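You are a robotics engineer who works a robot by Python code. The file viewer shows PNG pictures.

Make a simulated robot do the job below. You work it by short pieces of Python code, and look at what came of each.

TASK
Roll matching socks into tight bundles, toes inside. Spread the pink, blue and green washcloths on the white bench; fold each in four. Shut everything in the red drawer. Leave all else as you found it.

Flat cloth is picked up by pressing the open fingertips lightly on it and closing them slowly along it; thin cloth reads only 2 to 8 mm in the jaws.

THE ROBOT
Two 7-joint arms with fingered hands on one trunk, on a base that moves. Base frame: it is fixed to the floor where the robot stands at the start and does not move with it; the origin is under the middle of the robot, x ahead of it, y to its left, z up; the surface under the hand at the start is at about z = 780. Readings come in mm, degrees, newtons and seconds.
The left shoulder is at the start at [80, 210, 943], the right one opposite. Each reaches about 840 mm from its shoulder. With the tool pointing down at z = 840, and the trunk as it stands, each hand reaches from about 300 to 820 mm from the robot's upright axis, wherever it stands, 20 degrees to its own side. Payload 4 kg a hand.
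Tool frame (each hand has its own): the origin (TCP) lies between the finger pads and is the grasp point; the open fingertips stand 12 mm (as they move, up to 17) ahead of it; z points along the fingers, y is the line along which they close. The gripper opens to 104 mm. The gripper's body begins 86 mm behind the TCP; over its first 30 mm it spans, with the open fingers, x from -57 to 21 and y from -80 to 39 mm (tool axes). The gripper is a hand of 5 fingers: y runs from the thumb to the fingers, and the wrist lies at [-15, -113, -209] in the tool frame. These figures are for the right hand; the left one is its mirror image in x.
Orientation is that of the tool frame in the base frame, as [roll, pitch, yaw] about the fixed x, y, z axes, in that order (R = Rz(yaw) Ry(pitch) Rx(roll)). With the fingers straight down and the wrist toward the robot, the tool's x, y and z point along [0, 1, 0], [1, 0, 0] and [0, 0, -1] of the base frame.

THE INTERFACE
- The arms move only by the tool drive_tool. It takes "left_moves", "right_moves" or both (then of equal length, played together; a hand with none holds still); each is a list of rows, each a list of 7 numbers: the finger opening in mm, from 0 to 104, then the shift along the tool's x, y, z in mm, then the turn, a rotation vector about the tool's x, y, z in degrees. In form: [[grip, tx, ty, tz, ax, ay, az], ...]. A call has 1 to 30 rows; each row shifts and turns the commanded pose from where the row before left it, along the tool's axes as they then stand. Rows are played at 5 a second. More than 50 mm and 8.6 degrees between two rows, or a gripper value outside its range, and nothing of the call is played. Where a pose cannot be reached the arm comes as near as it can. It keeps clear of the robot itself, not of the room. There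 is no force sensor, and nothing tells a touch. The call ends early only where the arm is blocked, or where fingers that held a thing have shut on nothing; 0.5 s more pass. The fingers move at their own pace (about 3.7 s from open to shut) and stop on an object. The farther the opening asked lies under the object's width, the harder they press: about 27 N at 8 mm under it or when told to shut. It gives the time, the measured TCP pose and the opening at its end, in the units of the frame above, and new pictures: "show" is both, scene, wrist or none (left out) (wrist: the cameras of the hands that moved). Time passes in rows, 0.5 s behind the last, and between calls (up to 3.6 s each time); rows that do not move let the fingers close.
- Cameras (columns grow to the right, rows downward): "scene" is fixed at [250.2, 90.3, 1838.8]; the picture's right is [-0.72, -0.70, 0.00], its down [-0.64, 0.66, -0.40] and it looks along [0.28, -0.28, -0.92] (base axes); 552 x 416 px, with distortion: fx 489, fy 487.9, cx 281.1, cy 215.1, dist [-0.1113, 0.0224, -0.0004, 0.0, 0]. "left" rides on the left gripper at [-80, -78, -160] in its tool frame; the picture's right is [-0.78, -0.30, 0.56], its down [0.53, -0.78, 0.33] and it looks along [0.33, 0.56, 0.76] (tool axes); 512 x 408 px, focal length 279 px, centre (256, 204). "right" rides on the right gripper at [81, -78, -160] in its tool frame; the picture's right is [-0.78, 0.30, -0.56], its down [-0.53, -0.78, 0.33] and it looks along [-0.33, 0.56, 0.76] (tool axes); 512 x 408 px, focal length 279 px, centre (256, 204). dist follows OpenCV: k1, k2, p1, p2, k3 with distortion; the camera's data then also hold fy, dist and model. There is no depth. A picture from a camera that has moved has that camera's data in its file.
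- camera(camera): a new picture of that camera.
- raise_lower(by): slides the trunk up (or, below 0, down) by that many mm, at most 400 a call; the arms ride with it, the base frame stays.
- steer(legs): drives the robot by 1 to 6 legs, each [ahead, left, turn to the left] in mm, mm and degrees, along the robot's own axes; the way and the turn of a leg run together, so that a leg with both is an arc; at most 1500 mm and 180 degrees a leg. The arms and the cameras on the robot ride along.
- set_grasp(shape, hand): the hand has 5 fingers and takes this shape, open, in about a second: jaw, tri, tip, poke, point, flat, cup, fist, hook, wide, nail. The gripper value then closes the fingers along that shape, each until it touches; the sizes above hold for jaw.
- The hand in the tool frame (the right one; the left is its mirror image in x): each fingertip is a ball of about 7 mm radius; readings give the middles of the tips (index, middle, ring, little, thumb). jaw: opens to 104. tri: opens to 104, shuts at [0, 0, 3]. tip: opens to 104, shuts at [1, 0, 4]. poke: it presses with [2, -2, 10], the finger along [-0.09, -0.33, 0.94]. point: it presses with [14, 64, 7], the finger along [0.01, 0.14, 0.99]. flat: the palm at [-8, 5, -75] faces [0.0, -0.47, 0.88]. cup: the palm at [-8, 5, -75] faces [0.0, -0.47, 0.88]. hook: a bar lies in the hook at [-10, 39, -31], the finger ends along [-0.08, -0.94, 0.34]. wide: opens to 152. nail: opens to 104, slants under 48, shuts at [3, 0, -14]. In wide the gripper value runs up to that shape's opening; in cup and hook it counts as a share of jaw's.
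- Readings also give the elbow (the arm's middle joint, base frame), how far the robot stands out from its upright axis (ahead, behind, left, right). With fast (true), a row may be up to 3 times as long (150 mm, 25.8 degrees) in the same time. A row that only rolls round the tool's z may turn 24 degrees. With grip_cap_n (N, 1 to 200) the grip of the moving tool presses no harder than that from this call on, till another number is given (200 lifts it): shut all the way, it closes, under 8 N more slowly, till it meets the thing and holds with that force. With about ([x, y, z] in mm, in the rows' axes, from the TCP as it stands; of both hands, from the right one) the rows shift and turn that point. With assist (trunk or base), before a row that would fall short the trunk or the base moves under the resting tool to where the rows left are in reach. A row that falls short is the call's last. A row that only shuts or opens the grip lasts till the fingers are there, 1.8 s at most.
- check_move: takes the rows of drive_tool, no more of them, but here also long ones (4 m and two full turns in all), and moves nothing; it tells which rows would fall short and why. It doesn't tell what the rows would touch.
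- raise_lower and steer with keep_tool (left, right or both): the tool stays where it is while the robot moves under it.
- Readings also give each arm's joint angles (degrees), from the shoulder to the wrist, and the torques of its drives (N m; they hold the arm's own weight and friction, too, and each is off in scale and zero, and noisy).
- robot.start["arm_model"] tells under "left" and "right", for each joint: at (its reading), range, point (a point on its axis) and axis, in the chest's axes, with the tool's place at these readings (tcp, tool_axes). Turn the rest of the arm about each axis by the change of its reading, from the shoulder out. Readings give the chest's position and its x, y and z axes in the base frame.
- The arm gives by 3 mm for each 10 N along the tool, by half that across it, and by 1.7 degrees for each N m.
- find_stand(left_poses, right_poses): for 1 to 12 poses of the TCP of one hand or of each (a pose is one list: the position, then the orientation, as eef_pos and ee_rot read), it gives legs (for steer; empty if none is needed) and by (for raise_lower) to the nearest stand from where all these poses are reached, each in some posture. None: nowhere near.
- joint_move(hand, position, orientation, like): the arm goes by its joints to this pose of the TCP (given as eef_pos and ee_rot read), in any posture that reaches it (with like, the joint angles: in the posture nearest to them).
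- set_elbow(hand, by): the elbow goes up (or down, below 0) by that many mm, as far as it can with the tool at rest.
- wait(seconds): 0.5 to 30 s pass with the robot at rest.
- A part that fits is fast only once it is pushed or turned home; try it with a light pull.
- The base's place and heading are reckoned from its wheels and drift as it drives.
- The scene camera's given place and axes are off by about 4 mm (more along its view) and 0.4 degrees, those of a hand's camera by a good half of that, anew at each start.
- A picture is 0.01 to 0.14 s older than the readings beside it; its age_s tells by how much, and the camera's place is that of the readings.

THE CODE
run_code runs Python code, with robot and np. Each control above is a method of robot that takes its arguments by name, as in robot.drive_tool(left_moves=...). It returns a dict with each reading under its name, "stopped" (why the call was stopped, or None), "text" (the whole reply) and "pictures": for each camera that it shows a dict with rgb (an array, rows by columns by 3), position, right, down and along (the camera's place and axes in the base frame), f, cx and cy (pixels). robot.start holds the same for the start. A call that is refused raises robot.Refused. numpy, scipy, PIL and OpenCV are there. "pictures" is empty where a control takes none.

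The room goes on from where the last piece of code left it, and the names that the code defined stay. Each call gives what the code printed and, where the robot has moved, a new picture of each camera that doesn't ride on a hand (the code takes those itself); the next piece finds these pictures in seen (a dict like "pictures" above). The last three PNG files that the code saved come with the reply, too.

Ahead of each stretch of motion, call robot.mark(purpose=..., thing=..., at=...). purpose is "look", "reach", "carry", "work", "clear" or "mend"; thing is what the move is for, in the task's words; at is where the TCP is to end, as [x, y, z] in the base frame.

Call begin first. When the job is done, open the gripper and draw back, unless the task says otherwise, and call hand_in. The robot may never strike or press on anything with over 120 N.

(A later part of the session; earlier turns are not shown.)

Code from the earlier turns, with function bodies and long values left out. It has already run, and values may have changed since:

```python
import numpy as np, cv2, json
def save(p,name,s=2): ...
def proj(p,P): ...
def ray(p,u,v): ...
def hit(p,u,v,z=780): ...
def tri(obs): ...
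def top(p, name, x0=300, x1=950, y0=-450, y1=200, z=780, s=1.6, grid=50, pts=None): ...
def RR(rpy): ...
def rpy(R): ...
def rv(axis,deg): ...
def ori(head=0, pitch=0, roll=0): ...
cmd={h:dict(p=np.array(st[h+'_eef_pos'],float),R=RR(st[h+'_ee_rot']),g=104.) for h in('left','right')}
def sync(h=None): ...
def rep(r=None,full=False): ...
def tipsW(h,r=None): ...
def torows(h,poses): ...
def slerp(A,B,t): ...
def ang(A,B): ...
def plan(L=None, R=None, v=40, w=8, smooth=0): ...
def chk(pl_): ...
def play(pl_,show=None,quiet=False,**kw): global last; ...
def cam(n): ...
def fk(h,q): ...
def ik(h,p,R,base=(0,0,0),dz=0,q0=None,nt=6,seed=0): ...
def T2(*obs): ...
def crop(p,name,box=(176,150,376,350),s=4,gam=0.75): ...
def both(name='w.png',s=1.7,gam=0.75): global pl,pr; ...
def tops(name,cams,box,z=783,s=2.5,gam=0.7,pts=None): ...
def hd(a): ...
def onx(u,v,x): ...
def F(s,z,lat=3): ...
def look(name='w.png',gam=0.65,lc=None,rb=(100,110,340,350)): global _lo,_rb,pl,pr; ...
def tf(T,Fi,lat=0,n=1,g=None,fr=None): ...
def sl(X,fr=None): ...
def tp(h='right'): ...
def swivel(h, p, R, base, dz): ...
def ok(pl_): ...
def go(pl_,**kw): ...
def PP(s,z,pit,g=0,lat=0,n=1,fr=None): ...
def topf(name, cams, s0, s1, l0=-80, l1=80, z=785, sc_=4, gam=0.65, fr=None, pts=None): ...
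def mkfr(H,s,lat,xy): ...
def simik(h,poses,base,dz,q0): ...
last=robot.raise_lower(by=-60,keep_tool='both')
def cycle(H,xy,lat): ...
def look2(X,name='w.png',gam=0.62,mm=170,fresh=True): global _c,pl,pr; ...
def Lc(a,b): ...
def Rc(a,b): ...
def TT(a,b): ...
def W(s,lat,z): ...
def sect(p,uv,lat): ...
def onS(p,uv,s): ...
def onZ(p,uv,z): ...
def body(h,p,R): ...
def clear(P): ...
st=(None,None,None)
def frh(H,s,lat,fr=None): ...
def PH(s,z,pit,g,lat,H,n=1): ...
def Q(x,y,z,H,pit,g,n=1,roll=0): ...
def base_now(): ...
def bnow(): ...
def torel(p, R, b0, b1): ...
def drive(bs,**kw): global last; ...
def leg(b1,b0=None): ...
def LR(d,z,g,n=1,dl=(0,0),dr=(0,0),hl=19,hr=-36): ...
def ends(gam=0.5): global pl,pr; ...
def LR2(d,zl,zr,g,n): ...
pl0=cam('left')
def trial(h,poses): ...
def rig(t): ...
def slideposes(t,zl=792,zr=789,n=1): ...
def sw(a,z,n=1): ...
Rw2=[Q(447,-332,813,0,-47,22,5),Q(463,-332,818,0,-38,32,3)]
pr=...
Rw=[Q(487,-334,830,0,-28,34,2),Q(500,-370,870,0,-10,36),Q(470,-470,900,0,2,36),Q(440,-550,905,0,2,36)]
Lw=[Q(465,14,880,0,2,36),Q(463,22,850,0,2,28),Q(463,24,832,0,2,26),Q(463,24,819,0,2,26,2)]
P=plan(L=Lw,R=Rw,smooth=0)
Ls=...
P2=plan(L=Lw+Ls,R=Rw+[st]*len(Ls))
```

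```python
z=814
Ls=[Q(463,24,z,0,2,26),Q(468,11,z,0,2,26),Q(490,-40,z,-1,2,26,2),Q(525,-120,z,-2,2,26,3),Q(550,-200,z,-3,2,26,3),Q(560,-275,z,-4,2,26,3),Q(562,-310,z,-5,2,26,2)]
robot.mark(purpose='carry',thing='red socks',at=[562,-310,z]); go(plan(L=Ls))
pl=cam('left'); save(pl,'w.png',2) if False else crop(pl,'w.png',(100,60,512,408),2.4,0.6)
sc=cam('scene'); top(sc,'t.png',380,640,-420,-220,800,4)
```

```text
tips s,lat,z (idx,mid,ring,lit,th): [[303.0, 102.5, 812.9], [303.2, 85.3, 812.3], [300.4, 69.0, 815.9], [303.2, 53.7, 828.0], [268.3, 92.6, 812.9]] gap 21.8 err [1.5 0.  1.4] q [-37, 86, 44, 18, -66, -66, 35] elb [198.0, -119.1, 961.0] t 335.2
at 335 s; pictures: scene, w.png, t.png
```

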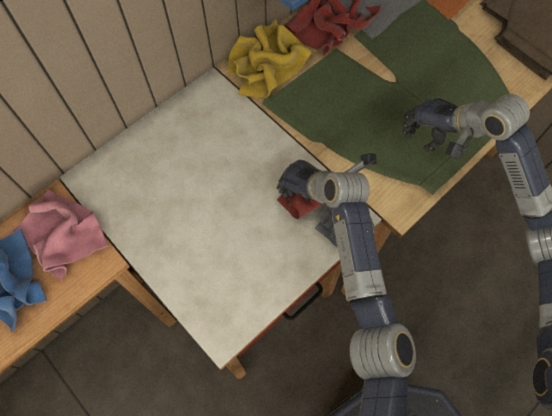

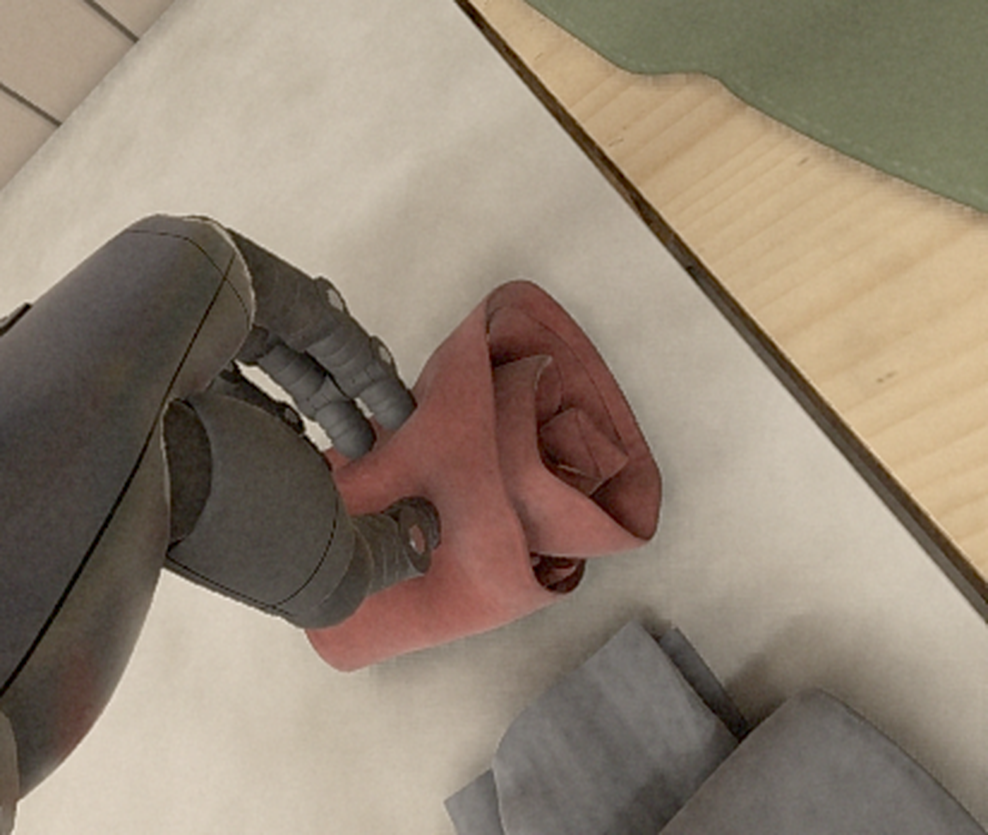

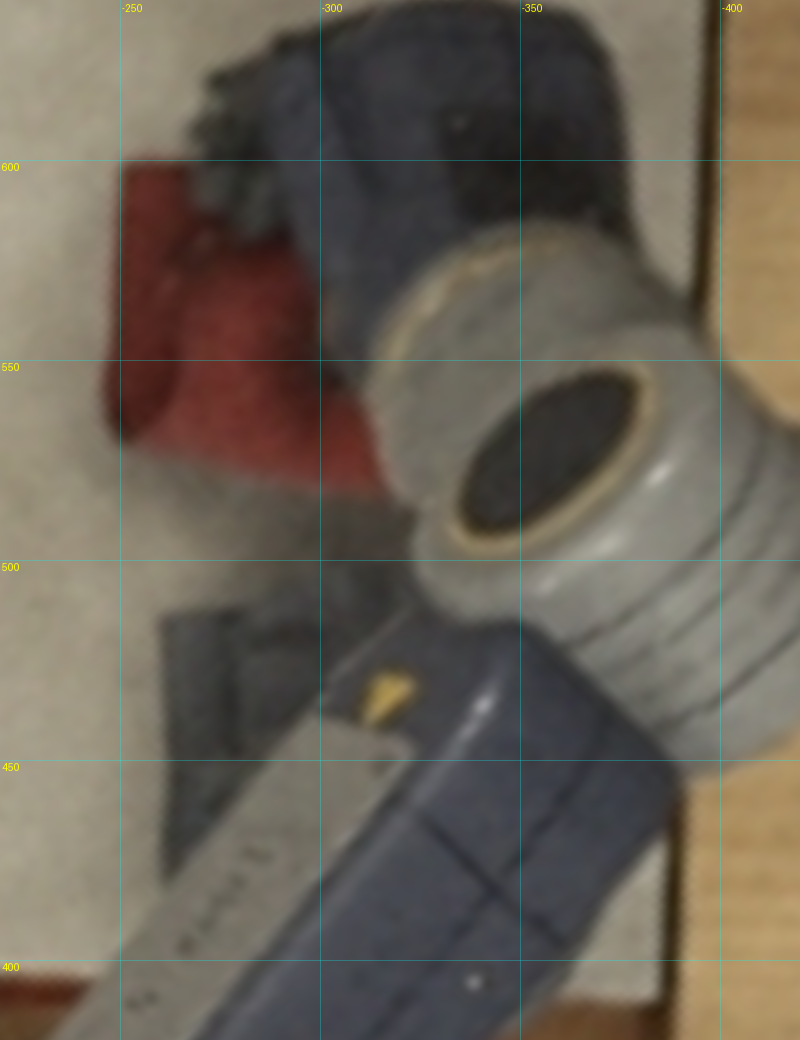

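```python
Ls=[Q(560,-310,845,-5,2,26),Q(520,-300,880,-3,2,26),Q(470,-295,890,0,2,26)]
robot.mark(purpose='clear',thing='red socks',at=[470,-295,890]); go(plan(L=Ls,smooth=1))
pl=cam('left'); crop(pl,'w.png',(100,60,512,408),2.4,0.6)
sc=cam('scene'); tops('t.png',[pl,sc],(370,640,-420,-220),z=800,s=3.5)
```

```text
tips s,lat,z (idx,mid,ring,lit,th): [[213.5, 86.1, 886.2], [213.8, 68.3, 887.3], [214.1, 52.8, 890.9], [215.9, 37.3, 903.4], [172.2, 79.4, 885.9]] gap 24.7 err [0.8 0.5 0.1] q [-55, 83, 43, 50, -69, -84, 26] elb [116.0, -162.0, 942.0] t 336.8
at 337 s; pictures: scene, w.png, t.png
```

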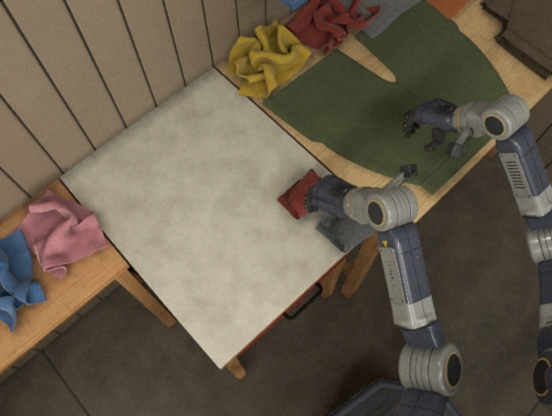

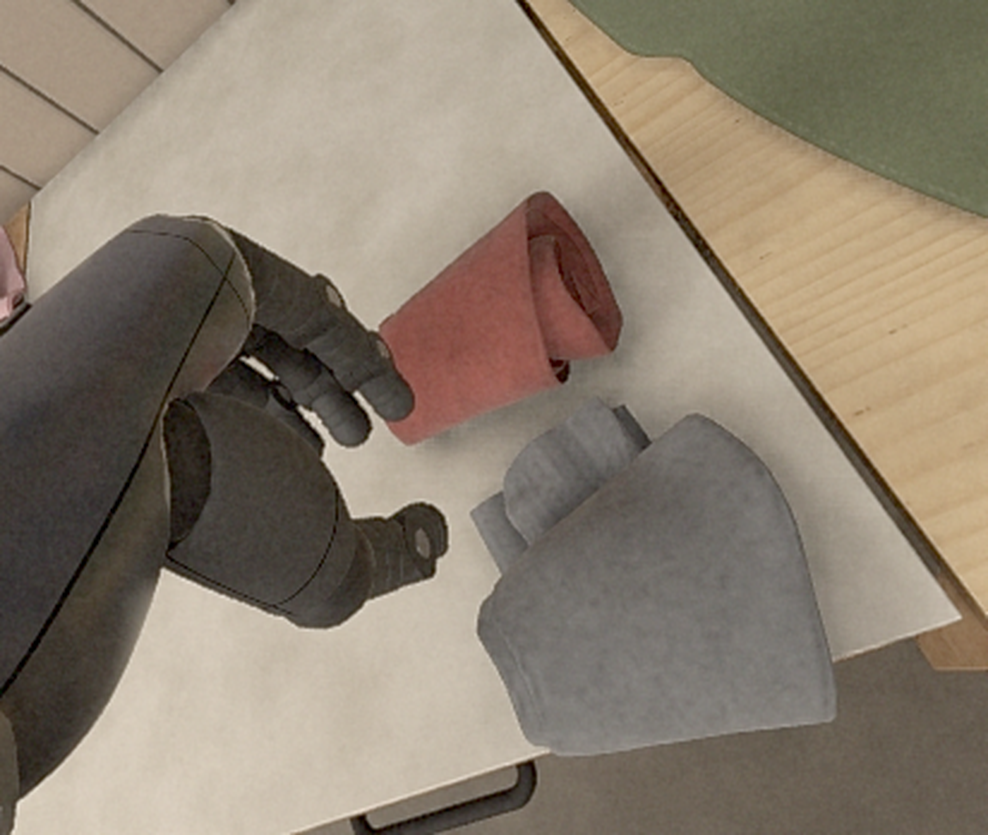

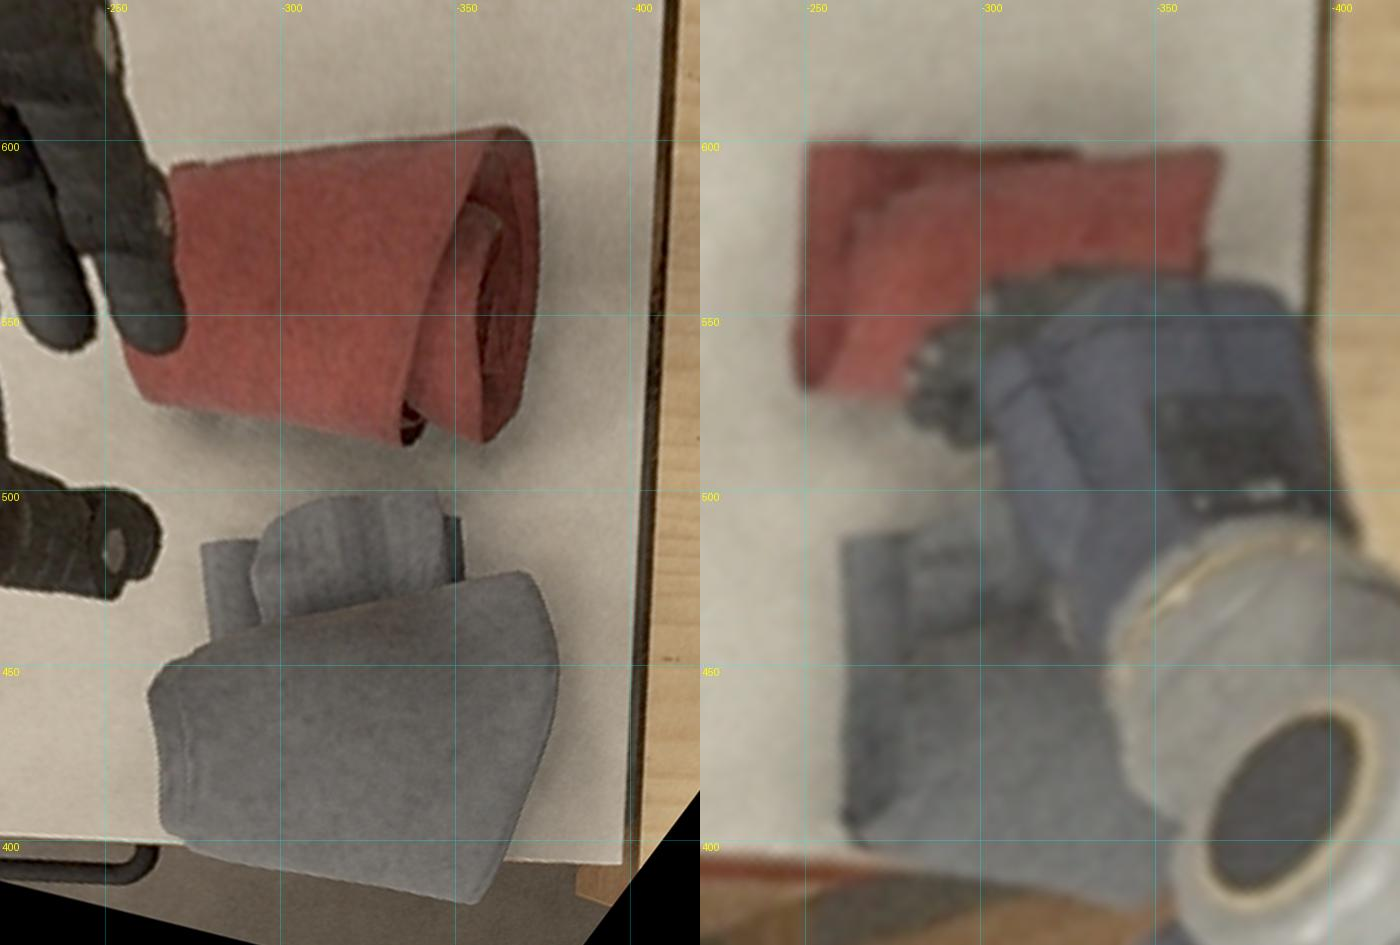

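```python
print(last['stands out'], last['trunk travel left (down, up)'])
print(robot.start['text'][:1500])
tops('t.png',[sc],(700,1060,0,700),z=795,s=2.2)
crop(pl0,'w.png',(60,20,300,260),4,0.6)
```

```text
[690.0, 270.0, 300.0, 500.0] [-370.0, 470.0]
time: 0.0
left_eef_pos: [427.0, 26.1, 820.4]
left_ee_rot: [-179.9, -0.1, 90.0]
left_finger_gap: 103.7
left_shape: jaw
left_fingertips: [[-5.9, 58.1, 3.0], [10.5, 59.5, 4.2], [28.1, 60.2, 0.6], [43.0, 57.6, -19.1], [0.0, -58.6, 2.3]]
left_joint angles: [-78.8, 69.5, 51.5, 112.8, -68.2, -97.5, -17.5]
left_joint torques: [-0.45, 10.86, -4.0, 1.16, 0.18, 0.77, 0.02]
left_elbow: [118.0, -64.0, 827.0]
right_eef_pos: [462.1, -325.9, 840.0]
right_ee_rot: [-179.9, -0.1, 90.0]
right_finger_gap: 103.7
right_shape: jaw
right_fingertips: [[6.2, 58.4, 3.1], [-10.8, 58.5, 4.3], [-28.7, 59.0, 0.3], [-43.7, 57.1, -19.5], [0.0, -58.9, 2.7]]
right_joint angles: [68.9, 75.5, -52.0, 109.1, 67.0, -97.7, 25.6]
right_joint torques: [-0.09, 10.12, 5.22, 0.37, -0.5, 0.55, 0.07]
right_elbow: [169.0, -484.0, 856.0]
trunk travel left (down, up): [-318.0, 522.0]
robot x, y, heading: [-0.6, 0.3, -0.0]
stands out: [540.0, 270.0, 290.0, 560.0]
chest position: [1.9, -1.6, 943.2]
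chest axes: [[1.0, 0.0, -0.0019], [0.0, 1.0, 0.0017], [0.0019, -0.0017, 1.0]]
at 337 s; pictures: t.png, w.png
```

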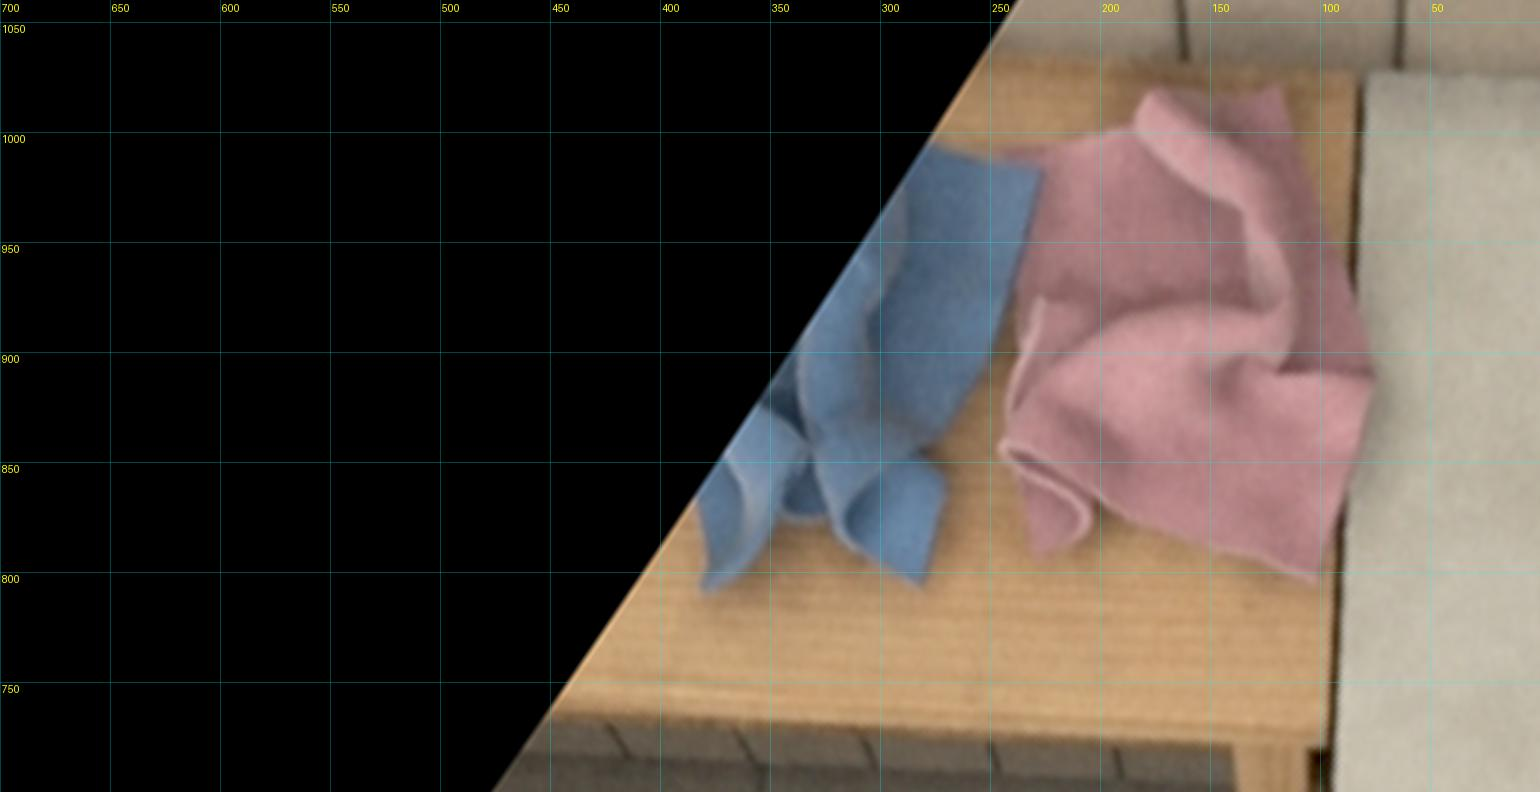

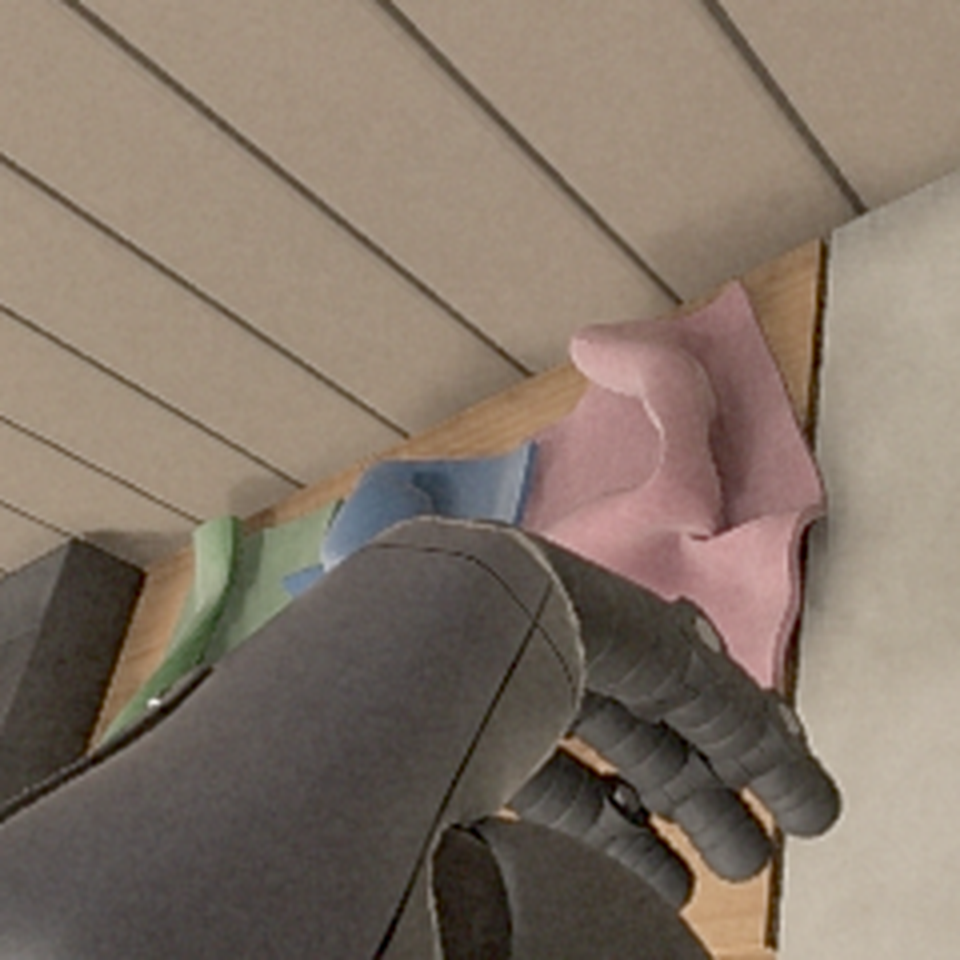

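```python
B1=np.array([100,165,0.])
pL,RL=torel([765,270,890],ori(-30,10),bnow(),B1); pR,RR_=torel([760,60,890],ori(30,10),bnow(),B1)
print(pL,pR)
P=plan(L=[(pL,RL,36)],R=[(pR,RR_,36)]); print(len(P['left']),ok(P),clear(P))
robot.mark(purpose='reach',thing='pink washcloth',at=[765,270,890])
go(P); drive([B1]); rep()
both()
tops('t.png',[pl,pr],(740,1040,50,420),z=785,s=2.4)
```

```text
[ 565.2 -105.7  890. ] [ 518.1 -310.4  890. ]
7 True [57, 65, 75, 86, 98, 112, 126]
  tips s,lat,z (idx,mid,ring,lit,th): [[302.8, -88.2, 890.2], [314.8, -102.0, 890.5], [326.7, -113.2, 894.0], [335.9, -125.4, 906.1], [270.1, -126.3, 882.3]] gap 34.4 err [ 1.1  0.4 -0.4] q [-32, 82, 59, 69, -30, -88, -52] elb [216.0, -100.0, 943.0] t 339.3
  tips s,lat,z (idx,mid,ring,lit,th): [[259.0, 81.5, 892.0], [264.6, 97.6, 892.5], [269.6, 115.2, 896.5], [275.0, 128.9, 908.6], [213.6, 104.4, 883.0]] gap 34.2 err [-3.  -0.4  1.2] q [24, 74, -46, 73, 55, -76, 2] elb [151.0, -473.0, 901.0] t 339.3
[[182. 260.  12.]] None [98.5, 166.8, -0.2] 341.8
t 341.8 stopped None base [98.5, 166.8, -0.2] chest [102.6, 164.9, 994.6]
  left [766.3 269.5 889.5] err [0. 0. 0.] aerr [0. 0. 0.] gap 34.4 q [-32, 82, 59, 69, -30, -88, -52] elb [421.0, 204.0, 943.0]
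  right [757.6  58.  891.2] err [0. 0. 0.] aerr [0. 0. 0.] gap 34.2 q [24, 74, -46, 73, 55, -76, 2] elb [433.0, -174.0, 901.0]
at 342 s; pictures: scene, w.png, t.png
```

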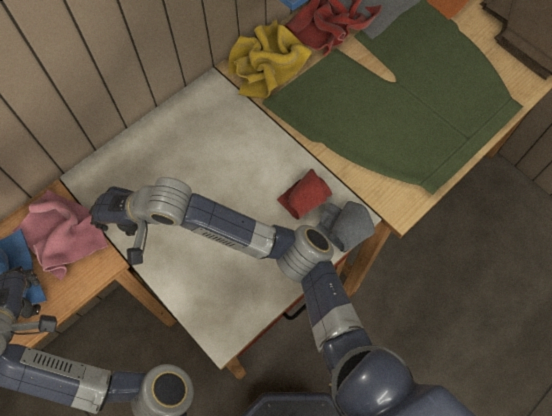

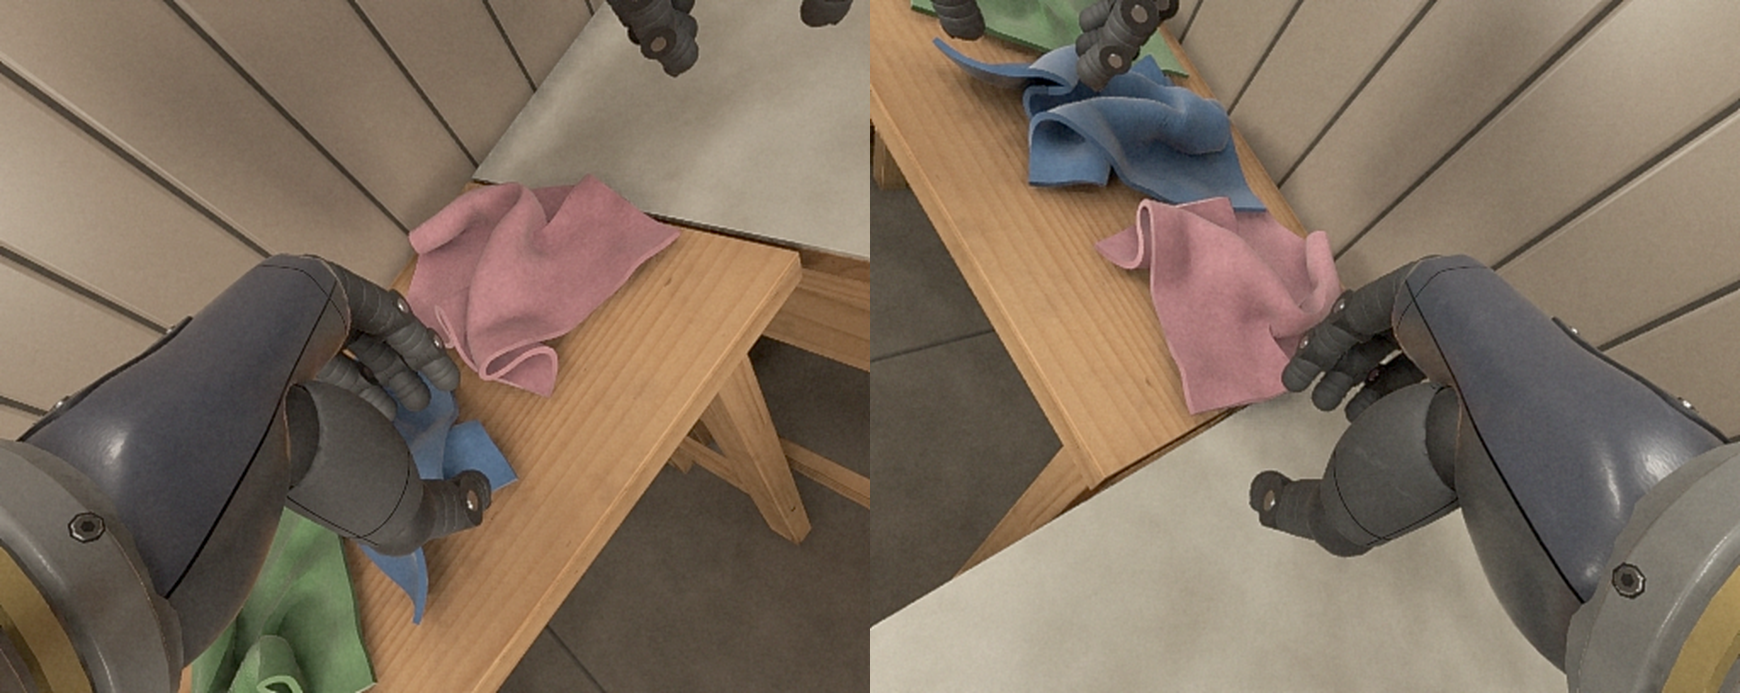

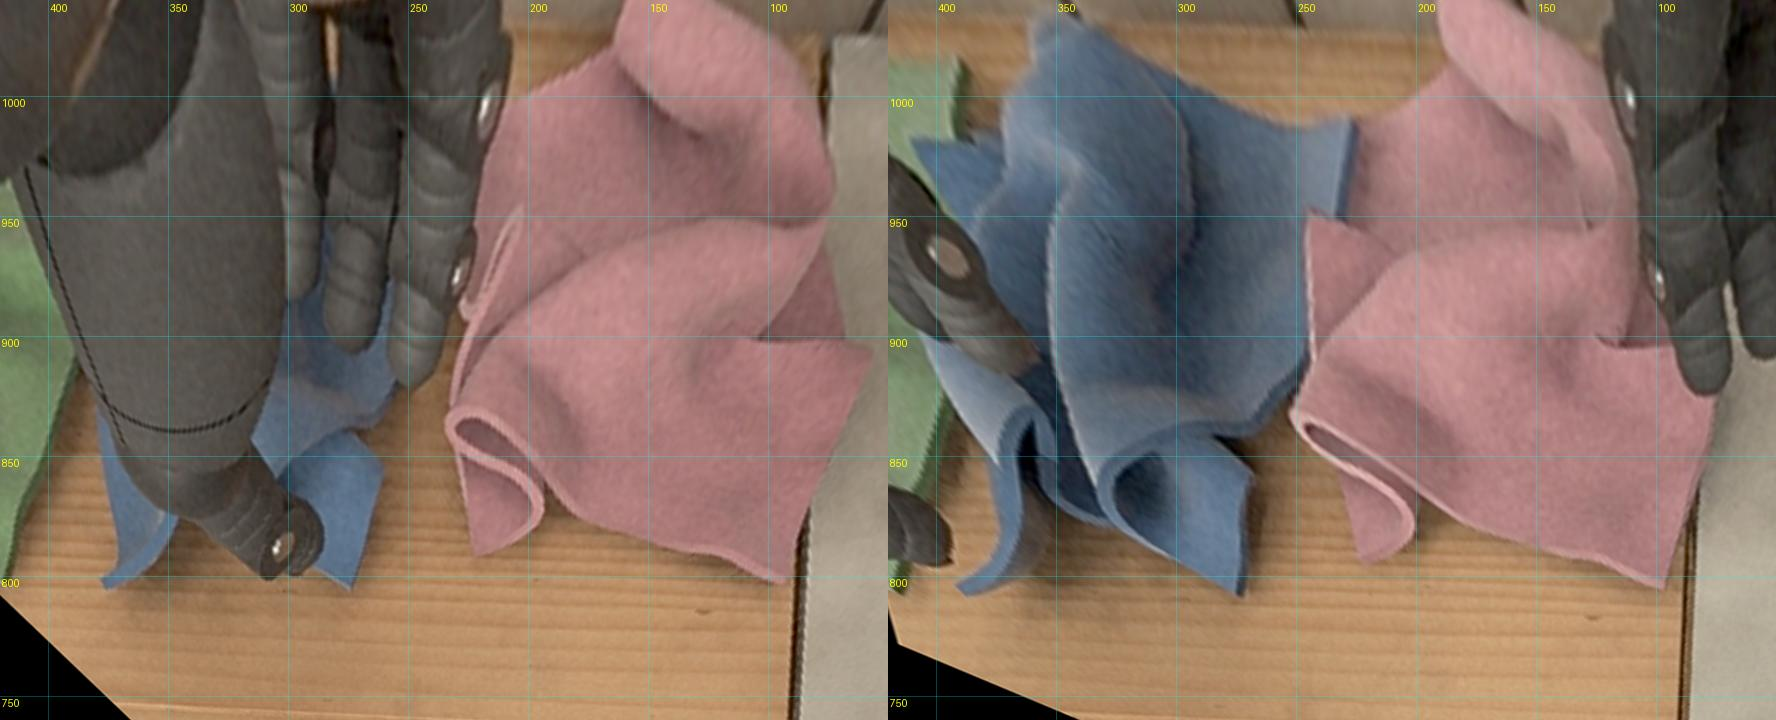

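```python
def T3(a,b):
    X,e=tri([(pl,*Lc(*a)),(pr,*Rc(*b))]); return np.round(X),float(np.round(np.abs(e).max(),1))
look2(np.array([840,165,790.]),mm=260,fresh=False)
```

```text
at 342 s; pictures: w.png
```

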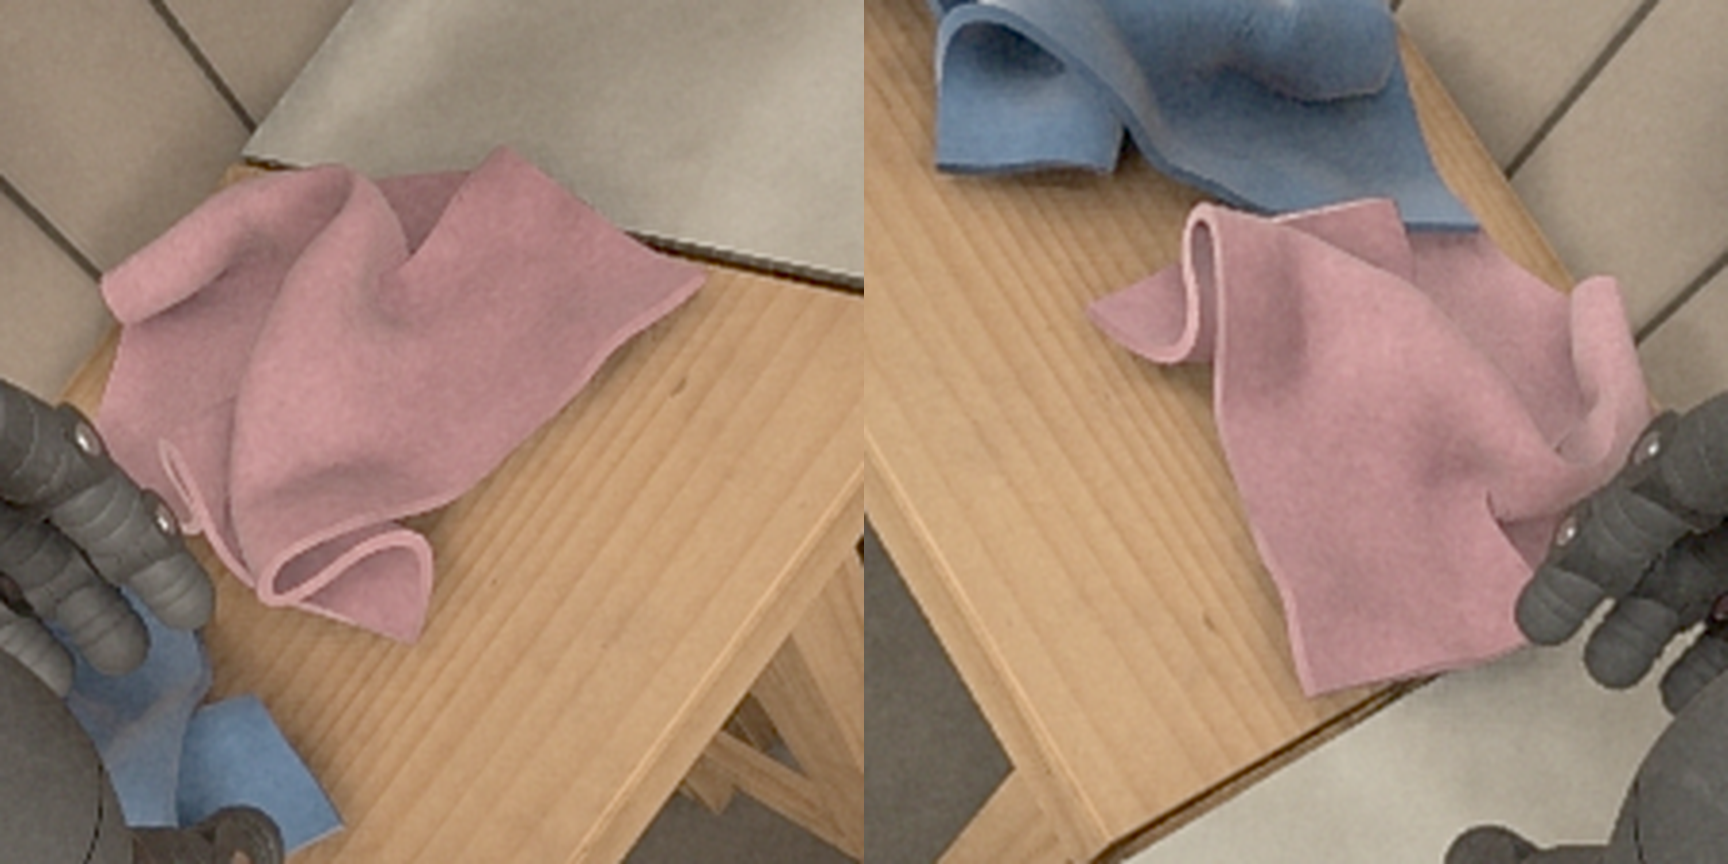

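```python
for nm,a,b in [('NR',(704,275),(1312,692)),('NL',(414,640),(1090,308)),('S1',(422,540),(1185,355)),('S2',(264,590),(1202,206)),('edge',(455,497),(1222,420)),('edge2',(610,355),(1285,595)),('leftfold',(163,442),(1393,202)),('farfold',(103,283),(1600,278)),('blueNR',(343,826),(938,170)),('blue2',(250,697),(1115,168))]:
    print(nm,T3(a,b))
print(hit(pl,*Lc(502,148),805),hit(pl,*Lc(502,148),815))
```

```text
NR (array([793.,  97., 791.]), 0.7)
NL (array([806., 222., 787.]), 0.6)
S1 (array([818., 197., 795.]), 0.3)
S2 (array([842., 233., 811.]), 0.4)
edge (array([824., 179., 786.]), 0.5)
edge2 (array([807., 124., 787.]), 0.6)
leftfold (array([892., 212., 831.]), 0.8)
farfold (array([972., 170., 831.]), 1.9)
blueNR (array([794., 274., 784.]), 1.1)
blue2 (array([836., 261., 796.]), 0.5)
[871.9  72.8 805. ] [861.7  80.6 815. ]
at 342 s; pictures: none, as the robot has not moved
```

```python
def TP(T,H,pit,g,n=1):
    # pose from the thumb tip centre
    R=ori(H,pit); return (np.asarray(T,float)-R@np.array([0,-(g/2+7.5),2.8]),R,g,n)
def FP(F,H,pit,g,n=1):
    R=ori(H,pit); return (np.asarray(F,float)-R@np.array([0,(g/2+7),3.8]),R,g,n)
def tw(h): print('  ',h,'tips',np.round(tipsW(h)).astype(int).tolist(),'gap',last[h+'_finger_gap'],'err',np.round(np.array(last[h+'_eef_pos'])-cmd[h]['p'],1),'q',np.round(last[h+'_joint angles']).astype(int).tolist(),'elb',last[h+'_elbow'],'t',last['time'])
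def go(pl_,**kw):
    if not ok(pl_): raise RuntimeError('not in reach')
    r=play(pl_,quiet=True,**kw)
    for h in pl_: tw(h)
    return r
cR=np.array([828.,112.])
Lw=[TP([808,222,830],-28,26,37),TP([815.5,217,803],-28,30,37),TP([816,216.5,789],-28,30,37,3)]
Rw=[Q(815,100,840,30,4,38),Q(*cR,808,29,2,38),Q(*cR,792,29,2,38,3)]
P=plan(L=Lw,R=Rw); print(len(P['left']),ok(P),clear(P))
robot.mark(purpose='reach',thing='pink washcloth',at=[828,112,792])
if min(clear(P))>10:
    go(P); look2(np.array([830,165,790.]),mm=200)
```

```text
7 True [97, 69, 47, 34, 34, 34, 34]
   left tips [[852, 190, 816], [861, 204, 815], [867, 220, 819], [871, 235, 830], [816, 216, 791]] gap 35.4 err [-0.6 -0.1  1.5] q [-37, 68, 68, 64, -5, -57, -63] elb [389.0, 194.0, 877.0] t 343.7
   right tips [[847, 130, 791], [855, 115, 791], [864, 100, 796], [872, 87, 808], [805, 99, 790]] gap 36.4 err [-0.5 -0.1  2.7] q [5, 78, -48, 38, 53, -64, -7] elb [466.0, -86.0, 919.0] t 343.7
at 344 s; pictures: scene, w.png
```

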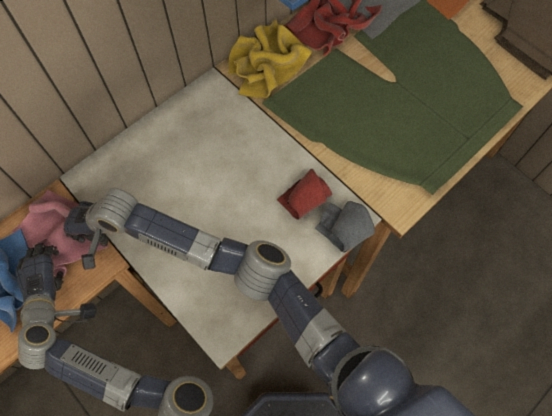

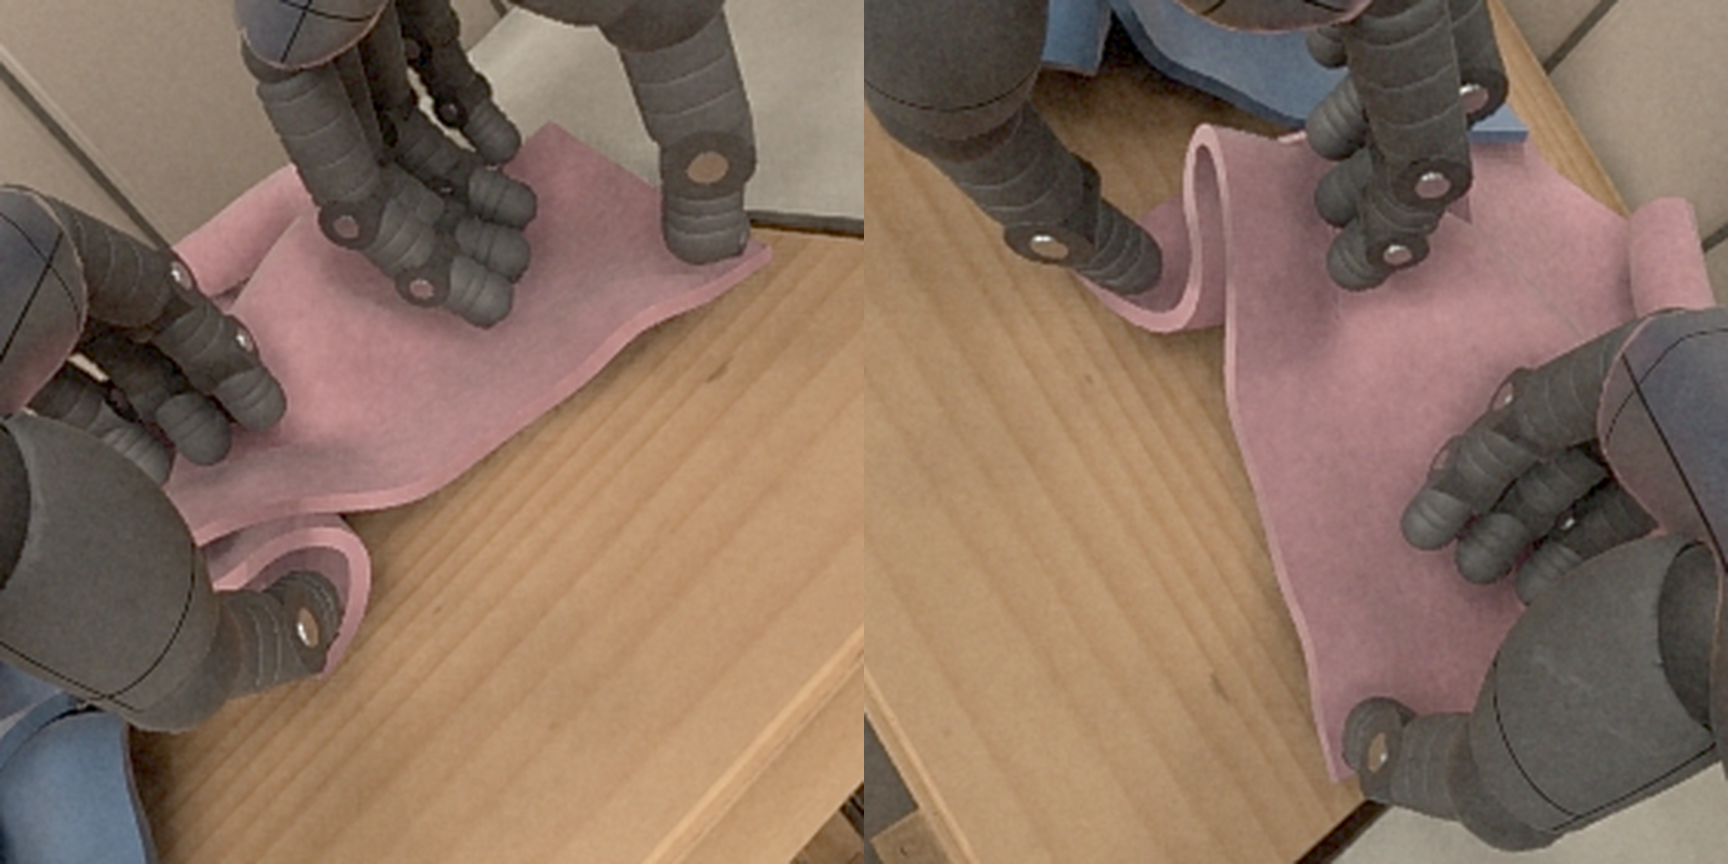

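```python
Rw=[Q(*cR,792.6,29,2,0,9),Q(*cR,792.6,29,2,0,2)]
robot.mark(purpose='reach',thing='pink washcloth',at=[828,112,792]); go(plan(R=Rw),grip_cap_n=10)
Rw=[Q(826,106,803,28,2,0,2),Q(820,70,808,25,2,0,2),Q(818,32,808,22,2,0,3)]
Lw=[TP([816,216.5,788.5],-28,36,37),TP([814,216.5,788.5],-28,36,37),TP([812,216.5,788.5],-28,34,37)]
robot.mark(purpose='work',thing='pink washcloth',at=[818,32,808]); go(plan(L=Lw,R=Rw))
look2(np.array([830,130,795.]),mm=260)
```

```text
right tips [[836, 124, 791], [843, 108, 792], [848, 91, 793], [858, 78, 806], [821, 110, 792]] gap 13.3 err [-0.7 -0.6  1. ] q [5, 78, -48, 38, 53, -64, -6] elb [466.0, -87.1, 918.0] t 346.2
   left tips [[848, 190, 819], [857, 204, 818], [863, 220, 822], [866, 236, 833], [813, 217, 790]] gap 36.1 err [ 0.8 -0.9  2. ] q [-38, 66, 69, 67, 2, -56, -66] elb [381.0, 192.0, 866.0] t 348.1
   right tips [[828, 42, 806], [833, 26, 806], [836, 9, 808], [844, -5, 820], [812, 30, 807]] gap 13.0 err [ 0.  -0.8  0.4] q [16, 76, -49, 48, 52, -69, -2] elb [450.0, -140.0, 909.0] t 348.1
at 348 s; pictures: scene, w.png
```

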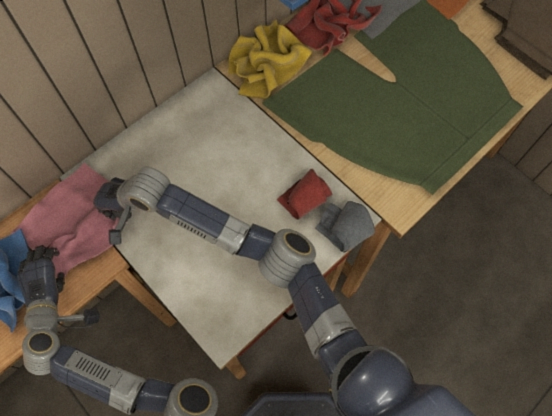

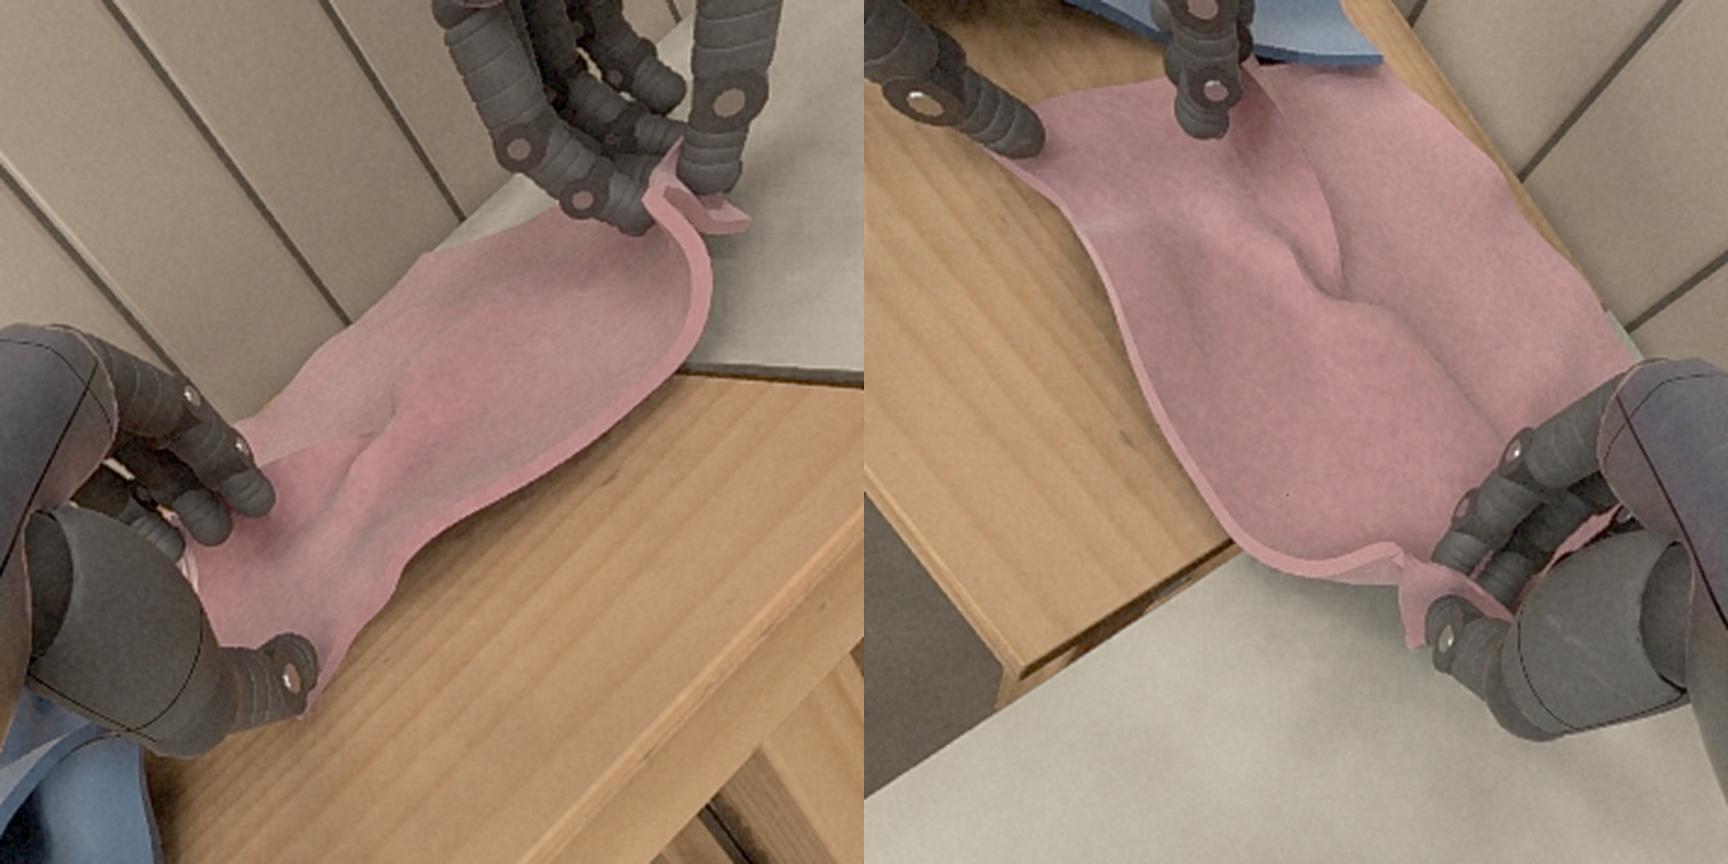

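```python
a=TP([812,216.5,789],-34,2,37,4); cL=a[0].copy(); cL[2]=792.3; print(cL)
Lw=[TP([812,216.5,789],-32,12,37),(cL,a[1],37,2),(cL,a[1],0,9),(cL,a[1],0,2)]
P=plan(L=Lw); print(clear(P))
robot.mark(purpose='reach',thing='pink washcloth',at=[float(x) for x in cL]); go(P,grip_cap_n=10)
look2(np.array([830,130,795.]),mm=260)
```

```text
[833.5 202.  792.3]
[98, 84, 72, 65, 59, 59, 59, 59, 59, 59, 59, 59, 59, 59, 59, 59]
   left tips [[838, 191, 792], [847, 206, 792], [853, 222, 795], [862, 233, 807], [827, 205, 792]] gap 5.6 err [ 0.4 -1.   2. ] q [-22, 82, 57, 31, -33, -68, -41] elb [446.0, 246.0, 942.0] t 352.3
at 352 s; pictures: scene, w.png
```

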